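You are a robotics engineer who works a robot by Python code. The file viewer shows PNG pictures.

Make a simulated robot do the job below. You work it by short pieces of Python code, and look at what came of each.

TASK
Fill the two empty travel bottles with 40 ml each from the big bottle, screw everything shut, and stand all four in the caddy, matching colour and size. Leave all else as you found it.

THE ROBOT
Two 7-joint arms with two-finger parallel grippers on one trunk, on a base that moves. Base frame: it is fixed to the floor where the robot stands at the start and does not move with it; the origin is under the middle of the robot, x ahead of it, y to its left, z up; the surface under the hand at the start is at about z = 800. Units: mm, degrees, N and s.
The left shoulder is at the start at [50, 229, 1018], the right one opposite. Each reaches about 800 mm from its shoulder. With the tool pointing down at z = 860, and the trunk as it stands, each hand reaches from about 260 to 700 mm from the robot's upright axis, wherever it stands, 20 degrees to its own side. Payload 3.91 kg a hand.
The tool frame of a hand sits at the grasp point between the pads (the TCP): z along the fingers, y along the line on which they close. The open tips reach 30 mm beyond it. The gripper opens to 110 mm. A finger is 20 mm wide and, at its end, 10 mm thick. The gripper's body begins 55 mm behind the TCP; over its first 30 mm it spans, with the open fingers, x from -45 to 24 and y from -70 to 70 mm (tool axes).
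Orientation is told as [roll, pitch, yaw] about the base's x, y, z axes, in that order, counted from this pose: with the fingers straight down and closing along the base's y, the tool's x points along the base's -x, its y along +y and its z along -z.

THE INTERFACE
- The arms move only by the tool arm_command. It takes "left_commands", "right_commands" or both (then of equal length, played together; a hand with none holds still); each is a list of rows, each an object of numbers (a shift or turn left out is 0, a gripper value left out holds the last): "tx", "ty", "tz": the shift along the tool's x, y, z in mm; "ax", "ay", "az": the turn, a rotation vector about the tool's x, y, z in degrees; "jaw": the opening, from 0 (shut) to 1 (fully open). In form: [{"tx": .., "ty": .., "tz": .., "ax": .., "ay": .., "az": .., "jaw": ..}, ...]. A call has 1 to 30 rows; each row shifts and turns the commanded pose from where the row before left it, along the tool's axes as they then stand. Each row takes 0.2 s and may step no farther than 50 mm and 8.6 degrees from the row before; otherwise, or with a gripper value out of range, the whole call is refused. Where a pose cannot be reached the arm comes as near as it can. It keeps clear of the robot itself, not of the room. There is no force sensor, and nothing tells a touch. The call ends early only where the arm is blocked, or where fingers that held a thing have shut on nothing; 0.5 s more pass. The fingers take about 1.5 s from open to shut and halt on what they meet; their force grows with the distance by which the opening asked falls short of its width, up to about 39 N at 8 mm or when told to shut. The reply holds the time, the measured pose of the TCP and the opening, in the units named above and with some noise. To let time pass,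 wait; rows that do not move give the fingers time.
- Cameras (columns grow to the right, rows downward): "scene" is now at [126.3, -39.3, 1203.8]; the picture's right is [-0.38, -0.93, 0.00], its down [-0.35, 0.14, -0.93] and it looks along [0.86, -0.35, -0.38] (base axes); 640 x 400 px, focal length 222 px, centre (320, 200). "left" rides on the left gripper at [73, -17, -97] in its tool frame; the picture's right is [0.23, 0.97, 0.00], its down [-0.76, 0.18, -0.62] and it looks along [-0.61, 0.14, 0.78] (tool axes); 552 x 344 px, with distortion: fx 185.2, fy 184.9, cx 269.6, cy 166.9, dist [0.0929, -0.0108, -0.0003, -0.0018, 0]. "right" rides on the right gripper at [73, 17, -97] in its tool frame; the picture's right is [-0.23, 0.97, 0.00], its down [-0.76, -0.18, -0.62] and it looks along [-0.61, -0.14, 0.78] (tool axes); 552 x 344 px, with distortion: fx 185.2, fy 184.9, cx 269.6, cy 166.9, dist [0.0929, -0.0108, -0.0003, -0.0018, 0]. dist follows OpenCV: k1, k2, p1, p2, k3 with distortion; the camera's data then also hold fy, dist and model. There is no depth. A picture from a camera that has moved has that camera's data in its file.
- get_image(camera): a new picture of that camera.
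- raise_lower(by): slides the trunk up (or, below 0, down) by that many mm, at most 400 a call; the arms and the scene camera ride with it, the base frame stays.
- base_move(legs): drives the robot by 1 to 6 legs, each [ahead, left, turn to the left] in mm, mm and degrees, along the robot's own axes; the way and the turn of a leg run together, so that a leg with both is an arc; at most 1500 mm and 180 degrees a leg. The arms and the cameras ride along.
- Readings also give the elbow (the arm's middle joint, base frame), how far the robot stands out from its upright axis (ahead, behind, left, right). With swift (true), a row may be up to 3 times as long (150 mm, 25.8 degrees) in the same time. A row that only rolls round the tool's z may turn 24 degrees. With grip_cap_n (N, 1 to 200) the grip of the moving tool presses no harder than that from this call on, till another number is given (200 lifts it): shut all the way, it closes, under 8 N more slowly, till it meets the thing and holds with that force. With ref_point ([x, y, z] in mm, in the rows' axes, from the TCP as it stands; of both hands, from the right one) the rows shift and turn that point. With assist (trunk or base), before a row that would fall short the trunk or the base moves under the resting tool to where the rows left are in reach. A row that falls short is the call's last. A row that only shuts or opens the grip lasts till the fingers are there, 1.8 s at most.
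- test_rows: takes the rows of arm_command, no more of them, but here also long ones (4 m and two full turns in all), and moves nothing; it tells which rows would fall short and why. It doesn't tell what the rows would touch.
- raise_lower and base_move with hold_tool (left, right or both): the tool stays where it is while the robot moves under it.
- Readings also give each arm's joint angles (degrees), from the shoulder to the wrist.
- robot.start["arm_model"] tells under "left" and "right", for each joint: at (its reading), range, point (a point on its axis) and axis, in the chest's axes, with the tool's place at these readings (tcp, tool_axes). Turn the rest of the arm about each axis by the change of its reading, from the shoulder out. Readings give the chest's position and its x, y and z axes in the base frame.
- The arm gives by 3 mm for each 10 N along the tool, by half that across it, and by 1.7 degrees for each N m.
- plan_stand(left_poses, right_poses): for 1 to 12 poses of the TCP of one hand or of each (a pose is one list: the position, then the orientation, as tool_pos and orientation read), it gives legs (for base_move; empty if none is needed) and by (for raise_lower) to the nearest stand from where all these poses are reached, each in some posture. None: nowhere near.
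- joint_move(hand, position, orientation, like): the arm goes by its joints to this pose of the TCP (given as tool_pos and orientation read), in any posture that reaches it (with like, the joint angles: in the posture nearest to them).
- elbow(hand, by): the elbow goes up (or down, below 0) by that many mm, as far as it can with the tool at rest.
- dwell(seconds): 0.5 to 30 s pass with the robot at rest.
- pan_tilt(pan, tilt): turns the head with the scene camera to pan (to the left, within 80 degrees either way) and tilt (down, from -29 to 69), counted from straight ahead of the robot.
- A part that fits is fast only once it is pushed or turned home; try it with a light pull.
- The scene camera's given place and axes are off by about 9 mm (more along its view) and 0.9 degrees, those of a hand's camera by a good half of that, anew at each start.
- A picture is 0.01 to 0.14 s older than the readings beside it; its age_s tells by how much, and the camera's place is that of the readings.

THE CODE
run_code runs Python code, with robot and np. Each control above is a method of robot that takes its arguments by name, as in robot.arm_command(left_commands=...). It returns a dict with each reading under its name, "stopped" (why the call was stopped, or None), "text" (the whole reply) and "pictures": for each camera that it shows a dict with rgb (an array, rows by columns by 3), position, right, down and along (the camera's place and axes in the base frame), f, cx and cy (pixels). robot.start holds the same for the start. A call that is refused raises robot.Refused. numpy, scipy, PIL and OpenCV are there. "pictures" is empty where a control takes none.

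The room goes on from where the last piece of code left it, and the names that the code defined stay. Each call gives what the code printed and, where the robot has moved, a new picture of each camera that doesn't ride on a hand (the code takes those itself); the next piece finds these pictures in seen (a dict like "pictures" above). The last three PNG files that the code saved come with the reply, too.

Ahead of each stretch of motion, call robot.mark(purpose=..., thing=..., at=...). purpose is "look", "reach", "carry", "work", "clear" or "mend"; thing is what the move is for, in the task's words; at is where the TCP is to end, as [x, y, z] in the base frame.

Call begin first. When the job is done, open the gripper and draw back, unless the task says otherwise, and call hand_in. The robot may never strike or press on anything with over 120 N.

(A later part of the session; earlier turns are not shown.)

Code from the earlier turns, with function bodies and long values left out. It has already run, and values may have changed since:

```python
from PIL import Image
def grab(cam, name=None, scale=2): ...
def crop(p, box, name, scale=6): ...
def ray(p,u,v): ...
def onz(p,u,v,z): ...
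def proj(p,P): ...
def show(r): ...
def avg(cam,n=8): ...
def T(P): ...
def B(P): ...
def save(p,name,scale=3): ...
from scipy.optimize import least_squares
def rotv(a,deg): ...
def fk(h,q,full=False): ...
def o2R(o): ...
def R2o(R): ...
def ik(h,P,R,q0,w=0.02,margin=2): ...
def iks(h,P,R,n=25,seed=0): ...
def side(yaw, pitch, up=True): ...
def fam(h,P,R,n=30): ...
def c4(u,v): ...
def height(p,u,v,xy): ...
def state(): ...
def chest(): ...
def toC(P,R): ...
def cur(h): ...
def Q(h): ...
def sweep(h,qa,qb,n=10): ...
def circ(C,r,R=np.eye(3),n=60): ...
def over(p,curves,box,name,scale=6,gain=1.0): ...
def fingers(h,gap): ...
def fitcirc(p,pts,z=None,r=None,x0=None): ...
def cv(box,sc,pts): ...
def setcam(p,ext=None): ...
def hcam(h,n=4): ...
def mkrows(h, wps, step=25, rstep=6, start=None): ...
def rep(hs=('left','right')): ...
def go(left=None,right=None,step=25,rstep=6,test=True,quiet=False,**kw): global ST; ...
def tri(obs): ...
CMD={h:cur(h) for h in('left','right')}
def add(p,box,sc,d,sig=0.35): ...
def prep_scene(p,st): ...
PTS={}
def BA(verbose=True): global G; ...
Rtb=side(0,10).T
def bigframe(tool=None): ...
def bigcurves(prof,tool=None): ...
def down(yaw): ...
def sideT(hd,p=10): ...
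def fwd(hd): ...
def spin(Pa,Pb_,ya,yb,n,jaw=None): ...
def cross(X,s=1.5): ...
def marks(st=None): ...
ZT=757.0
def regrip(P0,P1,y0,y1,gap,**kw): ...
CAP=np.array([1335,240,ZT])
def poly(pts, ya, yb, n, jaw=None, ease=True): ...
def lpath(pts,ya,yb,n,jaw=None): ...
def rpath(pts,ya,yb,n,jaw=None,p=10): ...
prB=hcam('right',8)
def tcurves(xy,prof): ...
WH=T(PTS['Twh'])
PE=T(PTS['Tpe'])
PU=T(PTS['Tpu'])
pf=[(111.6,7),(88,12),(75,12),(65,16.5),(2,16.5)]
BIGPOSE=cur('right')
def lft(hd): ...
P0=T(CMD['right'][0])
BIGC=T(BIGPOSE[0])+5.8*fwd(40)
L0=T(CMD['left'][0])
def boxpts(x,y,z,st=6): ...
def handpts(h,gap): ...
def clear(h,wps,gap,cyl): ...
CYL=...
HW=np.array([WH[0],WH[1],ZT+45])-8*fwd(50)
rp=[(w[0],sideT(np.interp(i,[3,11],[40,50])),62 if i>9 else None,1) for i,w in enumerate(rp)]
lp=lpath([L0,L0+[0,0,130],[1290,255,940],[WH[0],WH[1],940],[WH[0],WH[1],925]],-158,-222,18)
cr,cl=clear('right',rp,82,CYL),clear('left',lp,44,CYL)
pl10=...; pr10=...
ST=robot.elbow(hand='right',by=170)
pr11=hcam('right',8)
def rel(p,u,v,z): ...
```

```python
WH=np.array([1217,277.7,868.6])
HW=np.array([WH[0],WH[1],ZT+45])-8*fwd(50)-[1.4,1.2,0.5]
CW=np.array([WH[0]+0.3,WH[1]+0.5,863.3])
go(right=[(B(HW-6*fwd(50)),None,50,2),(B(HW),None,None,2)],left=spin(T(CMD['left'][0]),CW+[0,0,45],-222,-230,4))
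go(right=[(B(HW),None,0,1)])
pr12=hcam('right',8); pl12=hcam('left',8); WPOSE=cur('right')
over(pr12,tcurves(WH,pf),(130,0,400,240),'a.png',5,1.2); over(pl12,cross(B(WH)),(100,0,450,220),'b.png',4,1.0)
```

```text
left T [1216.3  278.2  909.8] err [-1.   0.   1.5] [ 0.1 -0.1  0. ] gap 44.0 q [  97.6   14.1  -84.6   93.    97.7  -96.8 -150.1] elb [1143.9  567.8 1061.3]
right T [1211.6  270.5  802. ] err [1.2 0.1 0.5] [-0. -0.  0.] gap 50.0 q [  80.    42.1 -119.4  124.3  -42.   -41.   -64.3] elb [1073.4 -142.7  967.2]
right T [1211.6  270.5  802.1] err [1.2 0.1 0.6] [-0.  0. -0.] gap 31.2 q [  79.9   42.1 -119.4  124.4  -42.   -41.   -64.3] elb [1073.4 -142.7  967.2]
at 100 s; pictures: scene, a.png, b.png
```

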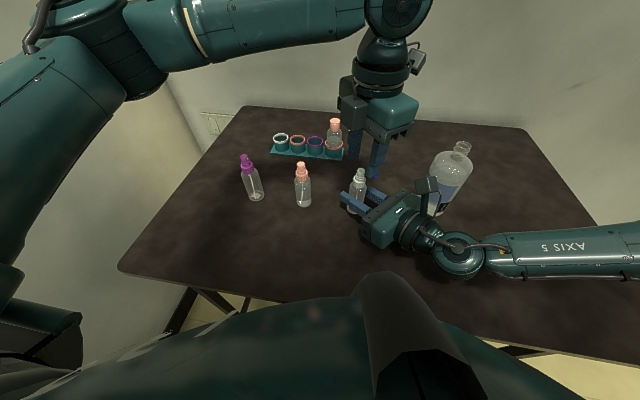

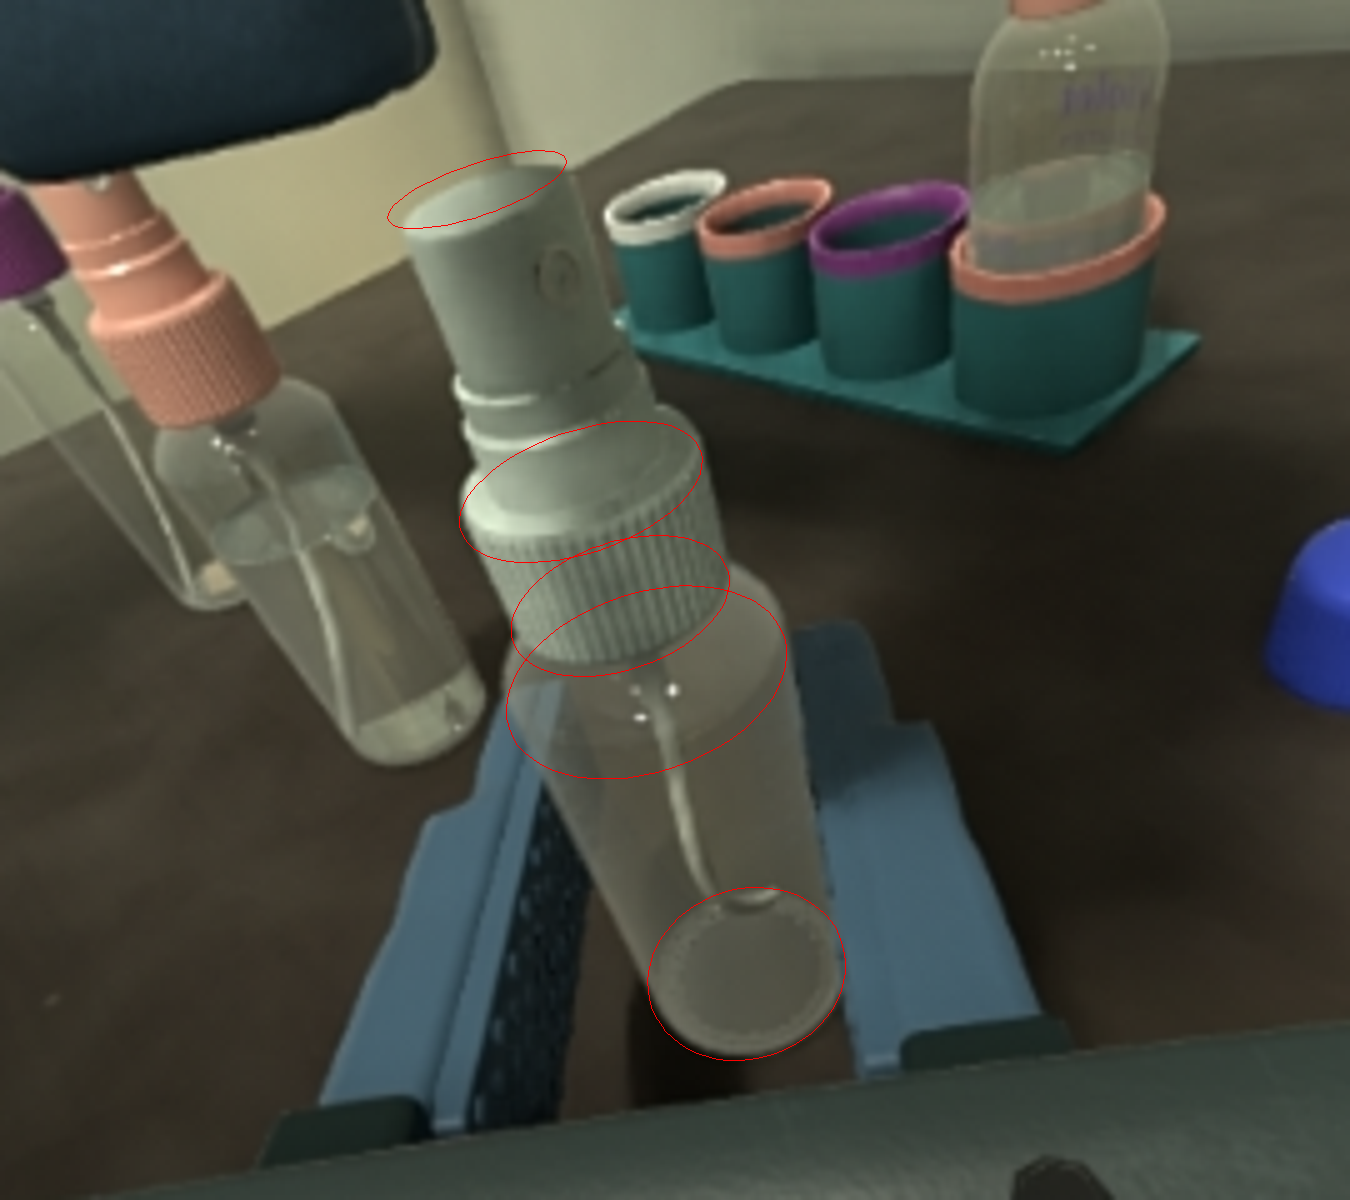

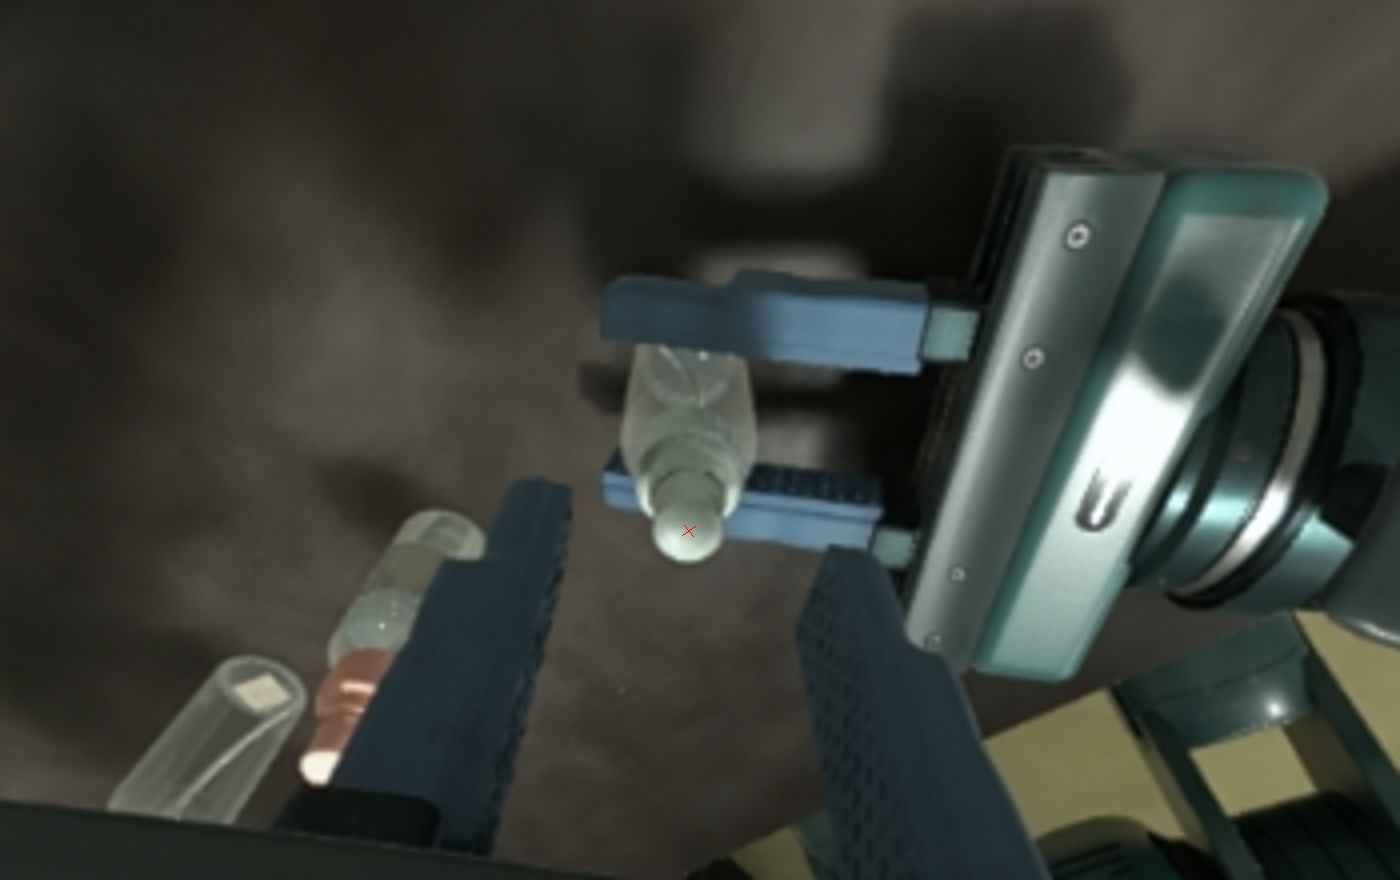

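```python
CW=np.array([WH[0]+0.6,WH[1]+0.2,864.0])
go(left=spin(T(CMD['left'][0]),CW+[0,0,8],-230,-240,3,38)+[(B(CW),None,None,2),(B(CW),None,0,1)]); rep(['right'])
pl13=hcam('left'); pr13=hcam('right')
robot.mark(purpose='work',thing='pump head of the white travel bottle',at=B(CW).tolist())
go(left=spin(CW,CW+[0,0,0.25],-240,-210,4)+spin(CW+[0,0,0.25],CW+[0,0,1.0],-210,-125,4)); rep(['right'])
pl14=hcam('left'); pr14=hcam('right')
over(pr14,tcurves(WH,[(76.5,12)]),(130,0,400,240),'a.png',5,1.3)
def pair(pa,pb,box,name,sc=6,g=1.3):
    a=np.hstack([np.clip(p['rgbf'][box[1]:box[3],box[0]:box[2]]*g,0,255) for p in(pa,pb)]).astype(np.uint8)
    Image.fromarray(a).resize((a.shape[1]*sc,a.shape[0]*sc),Image.BICUBIC).save(name)
pair(pl13,pl14,(220,80,330,200),'b.png')
```

```text
left T [1218.6  276.7  866. ] err [ 1.  -1.2  2. ] [ 0.2 -0.1  0.4] gap 22.3 q [  94.2   14.5  -88.2   94.3   94.2  -92.7 -159.5] elb [1147.1  568.5 1041.4]
right T [1211.4  270.3  802.1] err [ 0.9 -0.   0.6] [-0. -0.  0.] gap 31.2 q [  80.2   42.2 -119.4  124.6  -41.7  -41.   -64.4] elb [1073.4 -142.7  967.2]
left T [1217.6  278.3  866.2] err [-0.   0.4  1.2] [ 0.  -0.1  0.1] gap 22.3 q [ 96.4  14.6 -90.5  94.4  96.2 -90.6 -44.9] elb [1146.6  569.5 1051. ]
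right T [1211.3  270.5  802.1] err [0.8 0.1 0.6] [-0.  -0.   0.1] gap 31.2 q [  80.3   42.2 -119.4  124.7  -41.6  -40.9  -64.5] elb [1076.2 -143.   966.6]
at 104 s; pictures: scene, a.png, b.png
```

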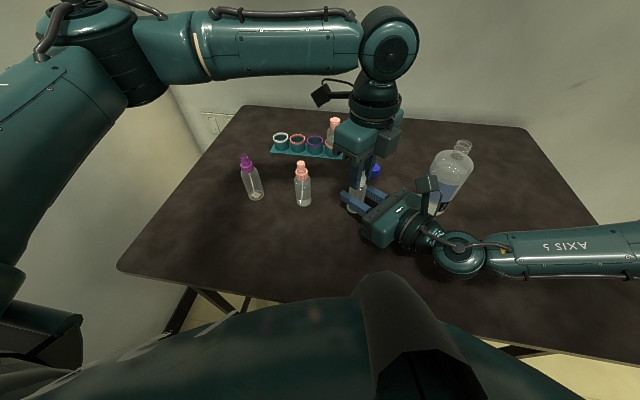

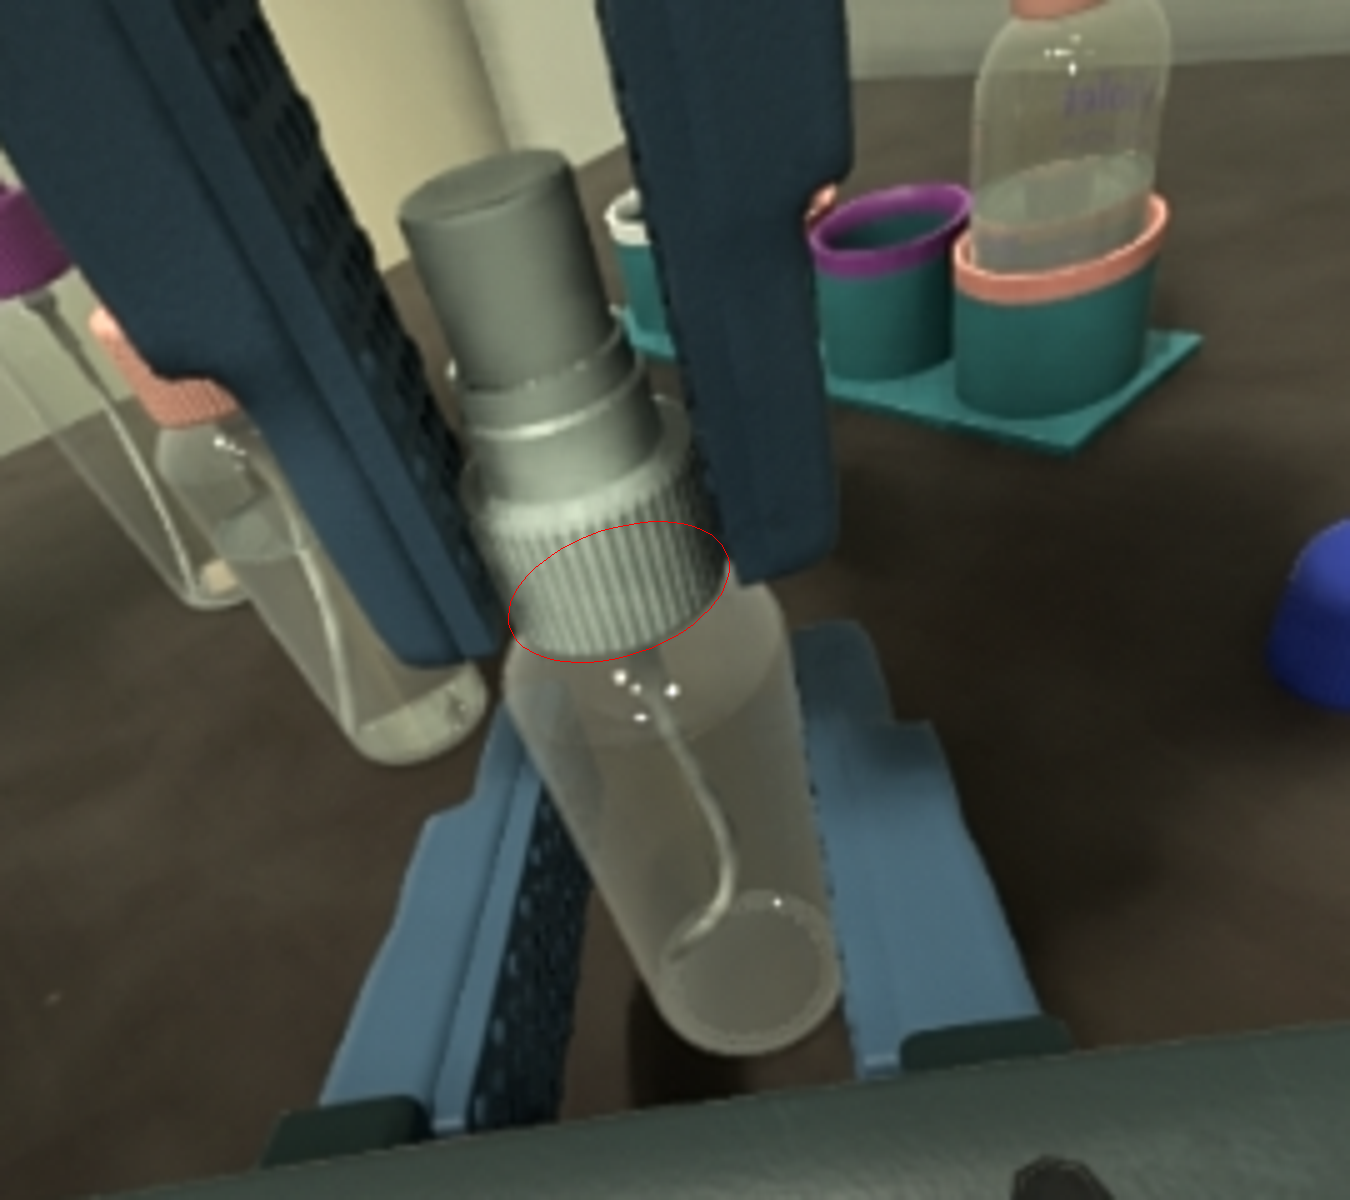

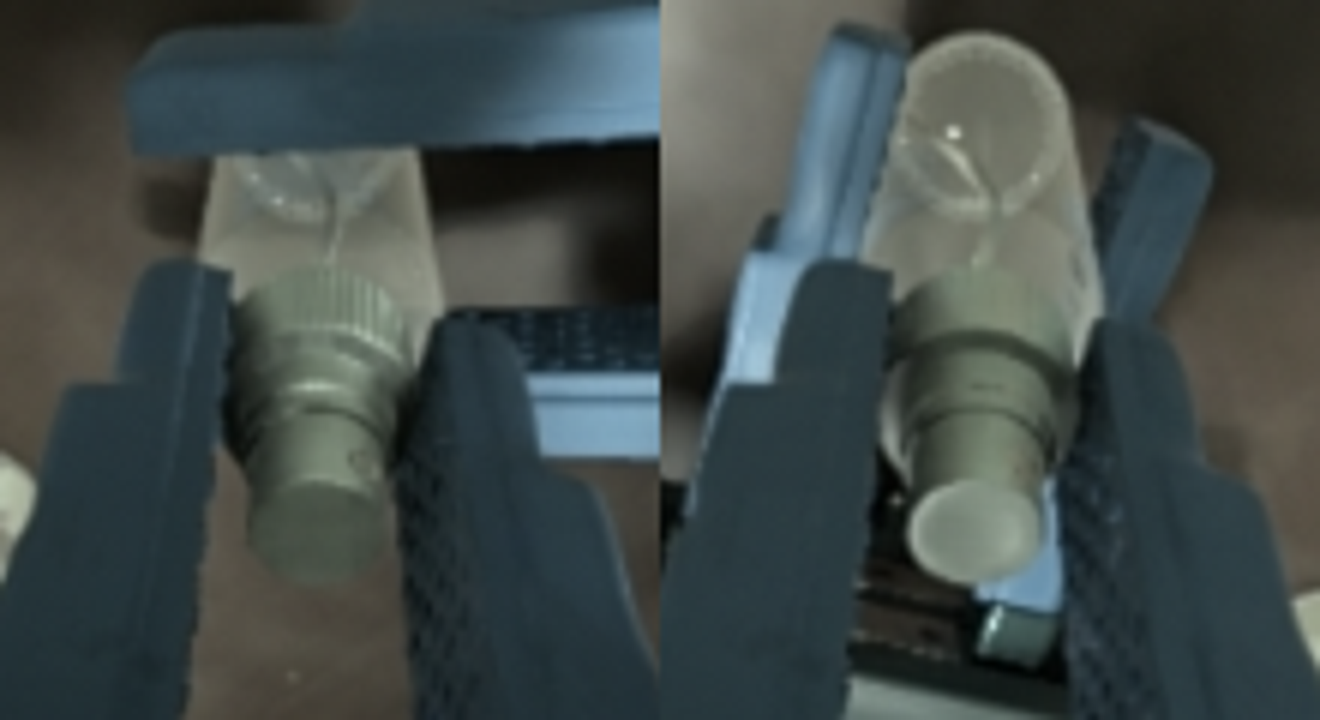

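```python
Pp=CW+[0,0,4.6]
go(left=spin(CW+[0,0,1.0],Pp,-125,80,9)); rep(['right'])
pr15=hcam('right',8); pl15=hcam('left')
def held(p,prof,d=8.0):
    P,R=p['tool']; M=R@Rtb; O=P+M@np.array([d,0,0]); return [circ(O+M[:,2]*(z-45),r_,M) for z,r_ in prof]
over(pr15,held(pr15,[(76.5,12),(79.5,12)],9),(130,0,400,240),'a.png',5,1.3)
```

```text
left T [1217.   277.5  868.3] err [-0.6 -0.4 -0.3] [ 0.3 -0.2  0.2] gap 22.3 q [104.3  13.9 -99.7  94.4 103.3 -83.1 159. ] elb [1139.6  566.  1088.5]
right T [1211.   271.2  804.6] err [0.5 0.8 3.1] [ 0.2 -0.2  0.1] gap 31.2 q [  79.9   42.2 -119.4  124.5  -42.2  -41.   -64.3] elb [1076.  -143.1  965.9]
at 106 s; pictures: scene, a.png
```

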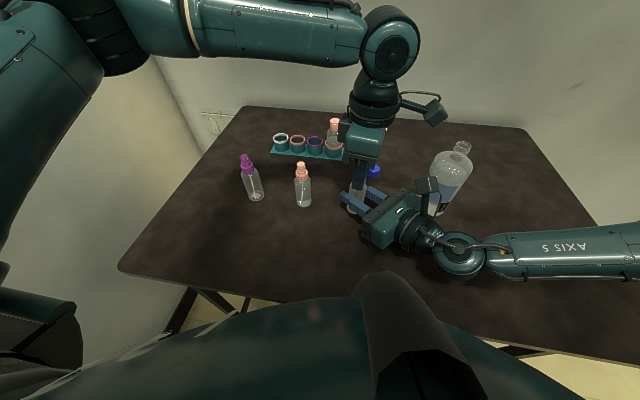

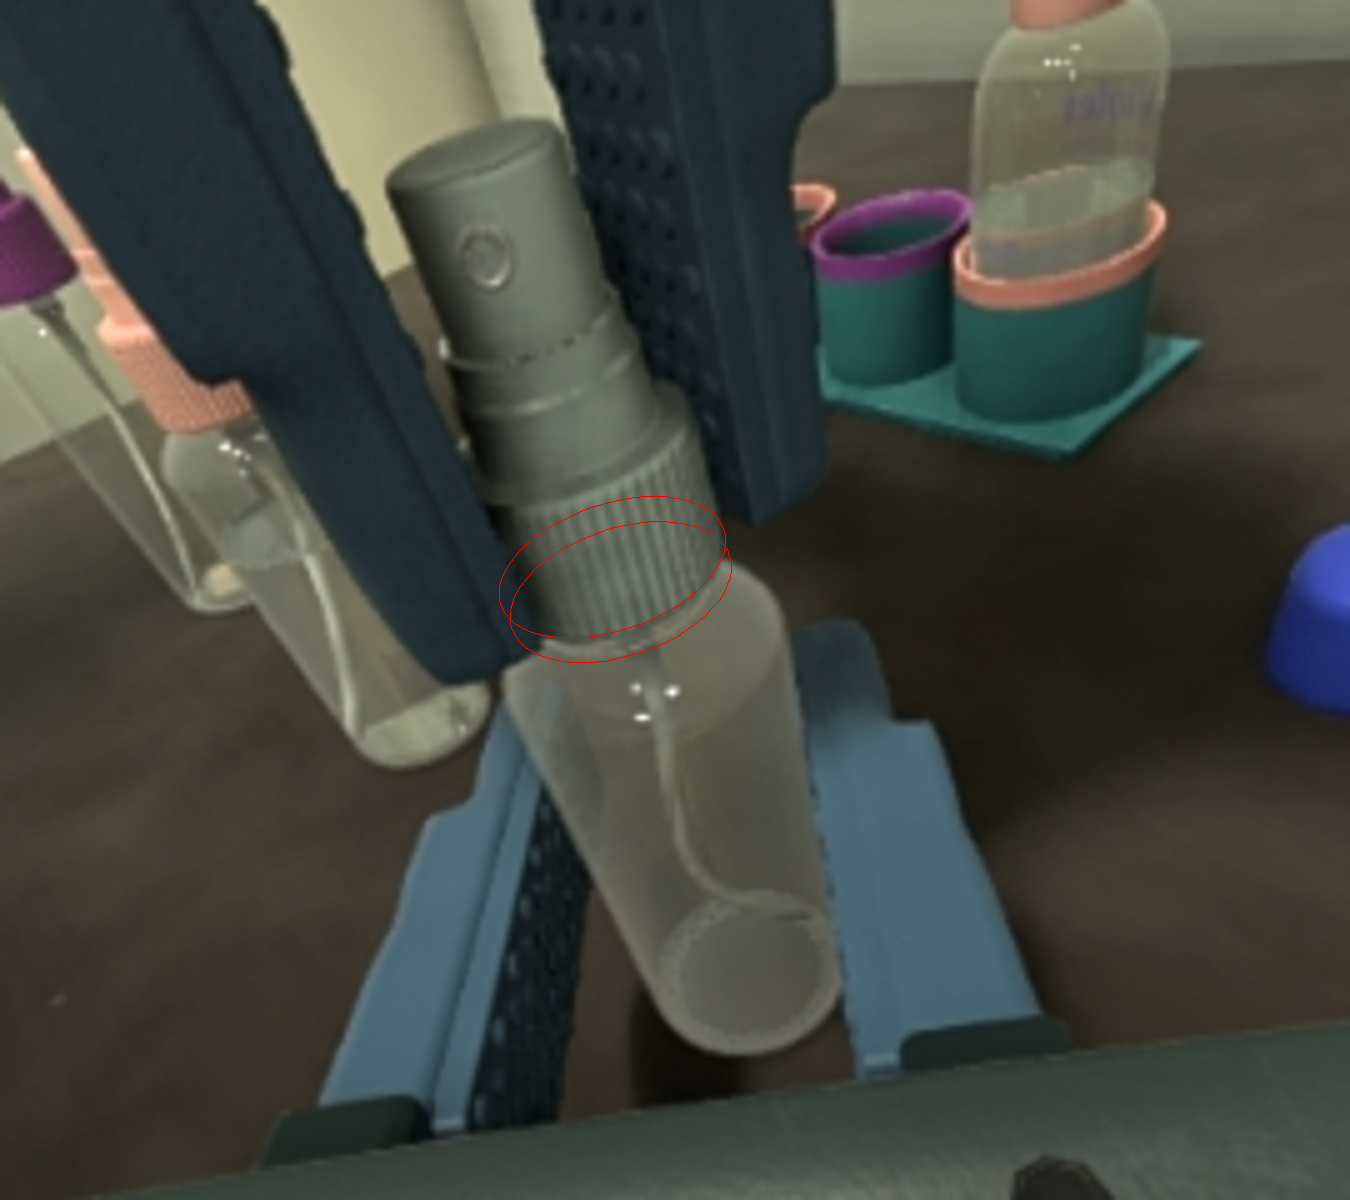

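```python
C1=CW+[0,0,2.4]
regrip(Pp,C1,80,-215,32)
pl16=hcam('left')
Pm=C1+[0,0,3.0]; Pp=C1+[0,0,5.2]
go(left=spin(C1,Pm,-215,0,10)+spin(Pm,Pp,0,80,4)); rep(['right'])
pr17=hcam('right',8); pl17=hcam('left')
over(pr17,held(pr17,[(76.5,12),(79.5,12),(82.5,12),(85.5,12)],9),(130,0,400,240),'a.png',5,1.3)
pair(pl16,pl17,(220,80,330,200),'b.png')
```

```text
left T [1217.1  277.9  868.3] err [-0.5 -0.   1.9] [-0.1  0.4  0.3] gap 22.3 q [  94.2   14.6  -88.1   94.2   94.6  -92.7 -134.8] elb [1146.4  569.3 1042.9]
left T [1217.   277.8  872.7] err [-0.6 -0.1  1.1] [ 0.2 -0.   0.4] gap 22.3 q [104.5  13.9 -99.1  94.2 103.6 -83.8 159.1] elb [1138.5  563.5 1090.6]
right T [1211.7  271.1  802.2] err [1.2 0.7 0.7] [ 0.  -0.1 -0.1] gap 31.2 q [  80.    42.2 -119.4  124.5  -42.   -41.   -64.4] elb [1074.3 -139.5  964.3]
at 113 s; pictures: scene, a.png, b.png
```

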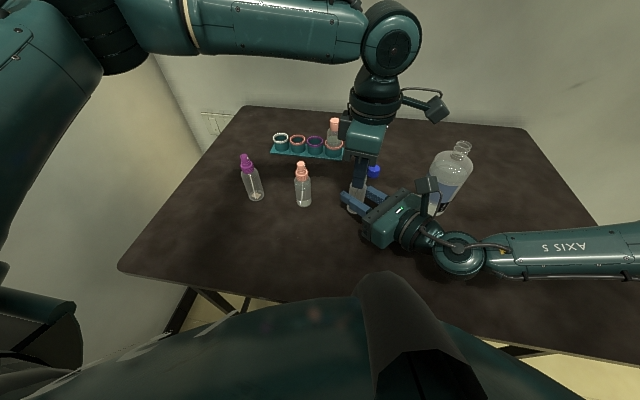

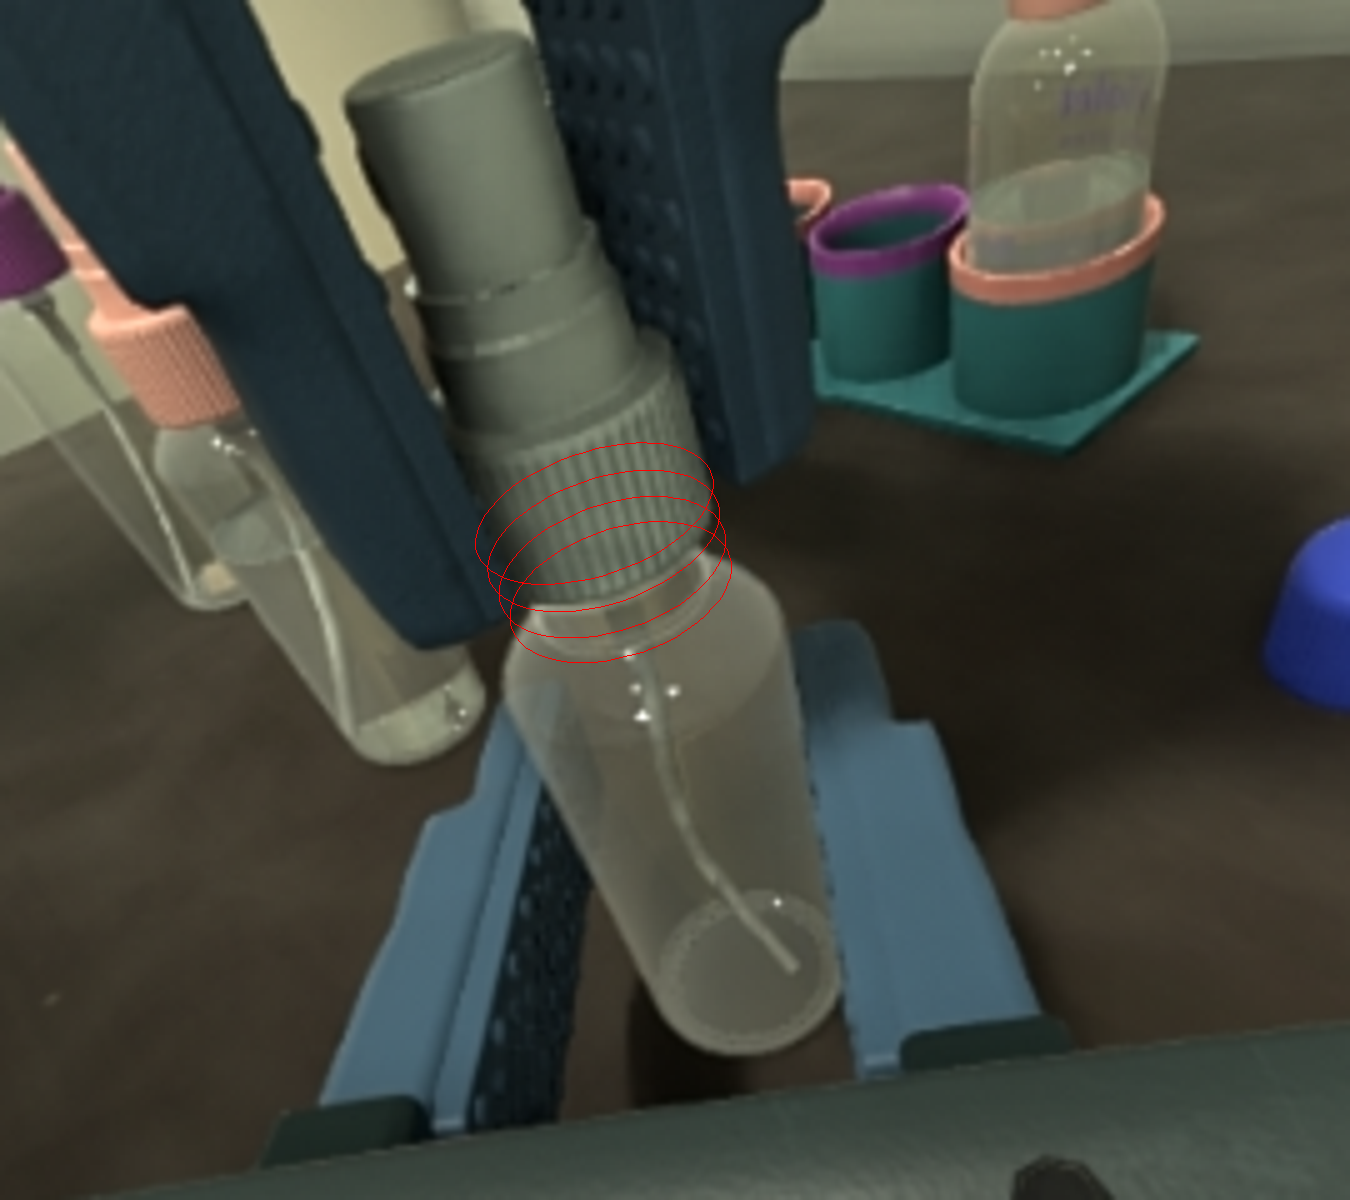

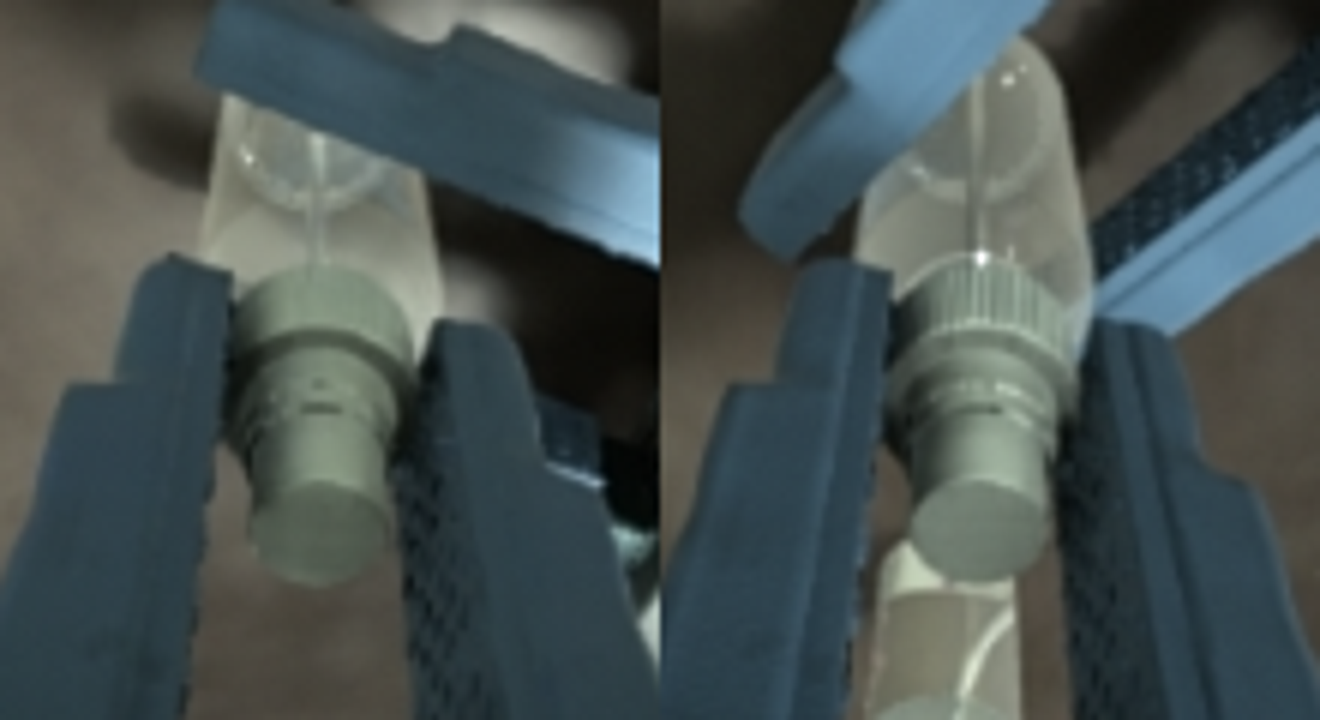

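```python
def hframe(p,d=9.0):
    P,R=p['tool']; M=R@Rtb; return P+M@np.array([d,0,-45]),M
ob=[(pr14,668,962,105,.8),(pr15,812,914,310,2.4),(pr17,797,969,605,7)]
def f(x):
    r_=[]
    for p,u,v,a,dz in ob:
        O,M=hframe(p); X=O+M@(x[0]*fwd(x[2]+a)+[0,0,x[1]+dz]); r_+=list(proj(p,X)[0]-[130+u/5,v/5])
    return r_
s=min((least_squares(f,[14,5,a]) for a in(0,120,240)),key=lambda s:s.cost); print(s.x,s.fun, 'table azimuth now',(s.x[2]+605+50)%360)
for (p,_,_,a,dz),pts in zip(ob,([(655,700),(690,770),(720,830),(729,870),(722,908),(695,937),(668,962)],[(657,705),(667,770),(680,830),(697,868),(730,897),(770,909),(812,914)])):
    O,M=hframe(p); e=M@fwd(s.x[2]+a); n=np.cross(e,M[:,2]); out=[]
    for u,v in pts:
        o,d=ray(p,130+u/5,v/5); X=o+d*((O-o)@n)/(d@n)-O; out.append((X@e,X@M[:,2]-dz))
    print(np.array(out).T)
```

```text
[ 12.5   5.3 -19.2] [ 0.  -0.2 -0.4  0.   0.3  0.2] table azimuth now 275.7960527735993
[[ 0.3 -1.1 -2.5 -2.   0.8  6.6 12.6]
 [60.  47.9 35.7 26.9 18.  11.2  4.9]]
[[-0.2 -1.7 -2.8 -2.3  0.9  6.3 12.8]
 [57.7 47.5 36.4 27.8 18.4 11.3  5.1]]
at 113 s; pictures: none, as the robot has not moved
```

```python
def tubepath(C,az,hs,prof):
    zz,ss=prof; out=[]
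    for h_ in hs:
        w=np.interp(np.linspace(NECK[0]-h_,NECK[1]-h_,10),zz,ss); sh=-(w.max()+w.min())/2
        out.append(C+[0,0,h_]+fwd(az)*sh)
    return out
NECK=(75,88); TW=([5,11.2,18.2,27.3,36,47.7,59,90],[12.6,6.5,.8,-2.1,-2.6,-1.4,0,0])
hs=[14,24,36,48,57,64,70,76,83,93]
tp=tubepath(CW,276,hs,TW); print(np.array(tp)-CW)
PARK=np.array([1250,330,990.])
robot.mark(purpose='carry',thing='pump head of the white travel bottle',at=B(PARK).tolist())
go(left=[(B(x),None,None,1) for x in tp]); rep(['right'])
pr18=hcam('right',8); pl18=hcam('left',8)
over(pr18,held(pr18,[(88,9)],9),(130,0,400,240),'a.png',5,1.3); over(pl18,[],(200,30,350,190),'b.png',6,1.3)
```

```text
[[ 0.   0.  14. ]
 [ 0.1 -0.5 24. ]
 [ 0.2 -1.6 36. ]
 [ 0.2 -2.3 48. ]
 [ 0.1 -0.7 57. ]
 [-0.3  2.8 64. ]
 [-0.7  6.7 70. ]
 [-1.   9.2 76. ]
 [-1.3 12.5 83. ]
 [-1.3 12.5 93. ]]
left T [1215.   289.9  958.4] err [-1.3 -0.5  1.4] [0.1 0.1 0.2] gap 22.3 q [111.9  15.7 -93.5  91.7 111.1 -92.1 156.1] elb [1124.5  574.9 1130.6]
right T [1211.8  271.4  802.2] err [1.3 1.  0.7] [ 0.1 -0.1 -0. ] gap 31.2 q [  80.    42.1 -119.4  124.4  -41.9  -41.   -64.3] elb [1078.4 -141.5  969.8]
at 115 s; pictures: scene, a.png, b.png
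```

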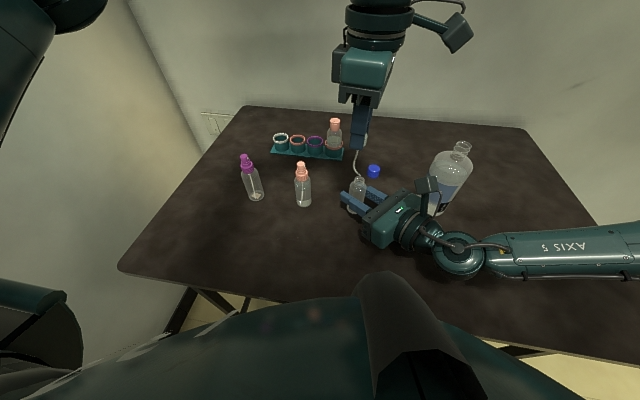

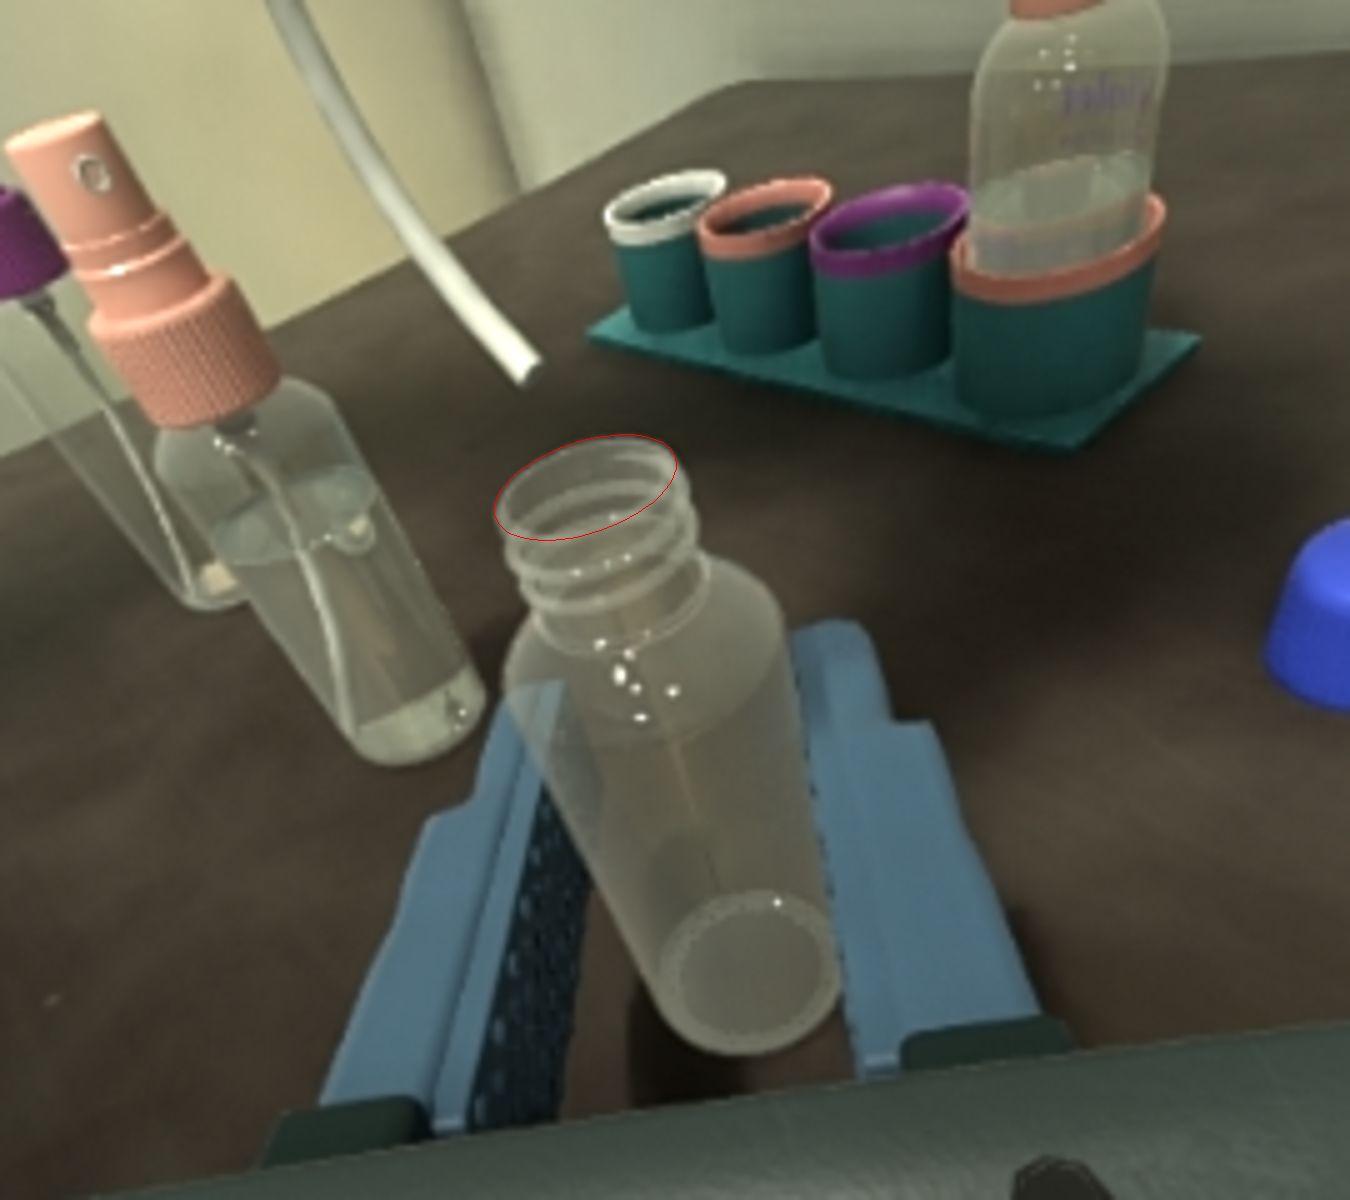

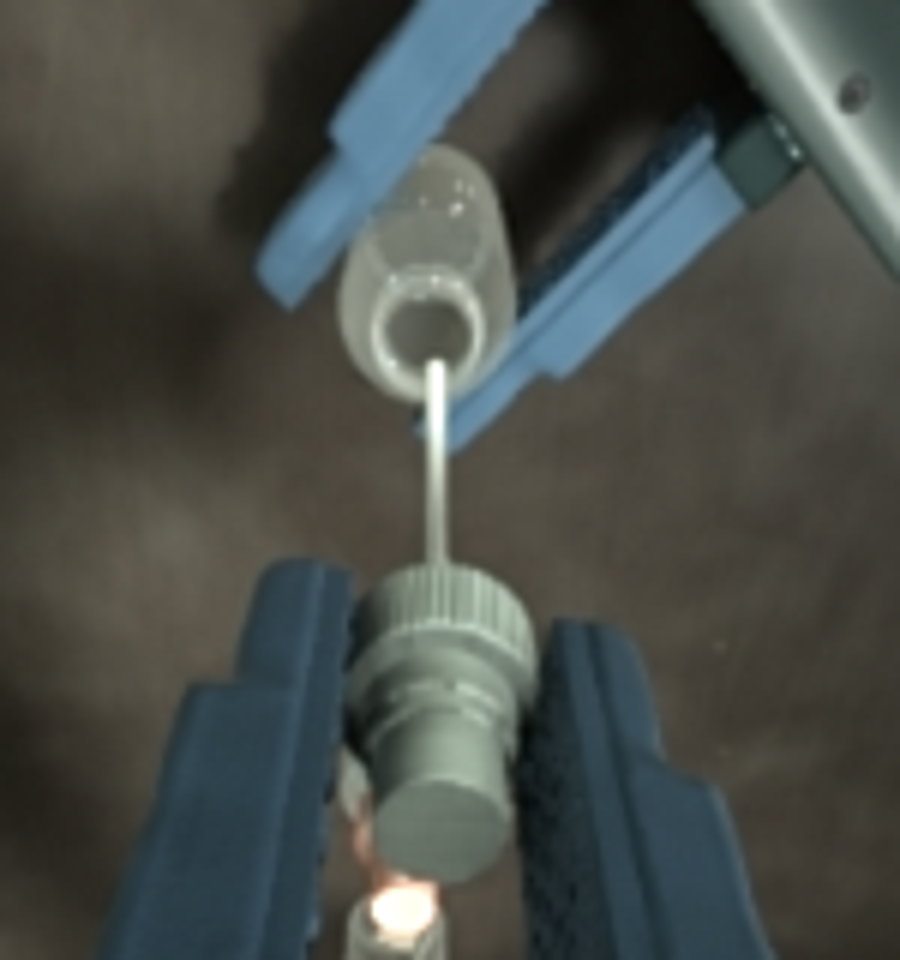

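```python
pr18=hcam('right',24)
def over2(p,curves,box,name,scale=8,lo=30,hi=170):
    q=dict(p); q['rgbf']=(p['rgbf']-lo)*255/(hi-lo); over(q,curves,box,name,scale)
over2(pr18,[],(150,65,240,160),'a.png',14,40,150)
over2(pr18,[],(220,80,310,220),'b.png',10,40,140)
over2(prB,[],(195,85,330,215),'c.png',10,60,170)
```

```text
at 115 s; pictures: a.png, b.png, c.png
```

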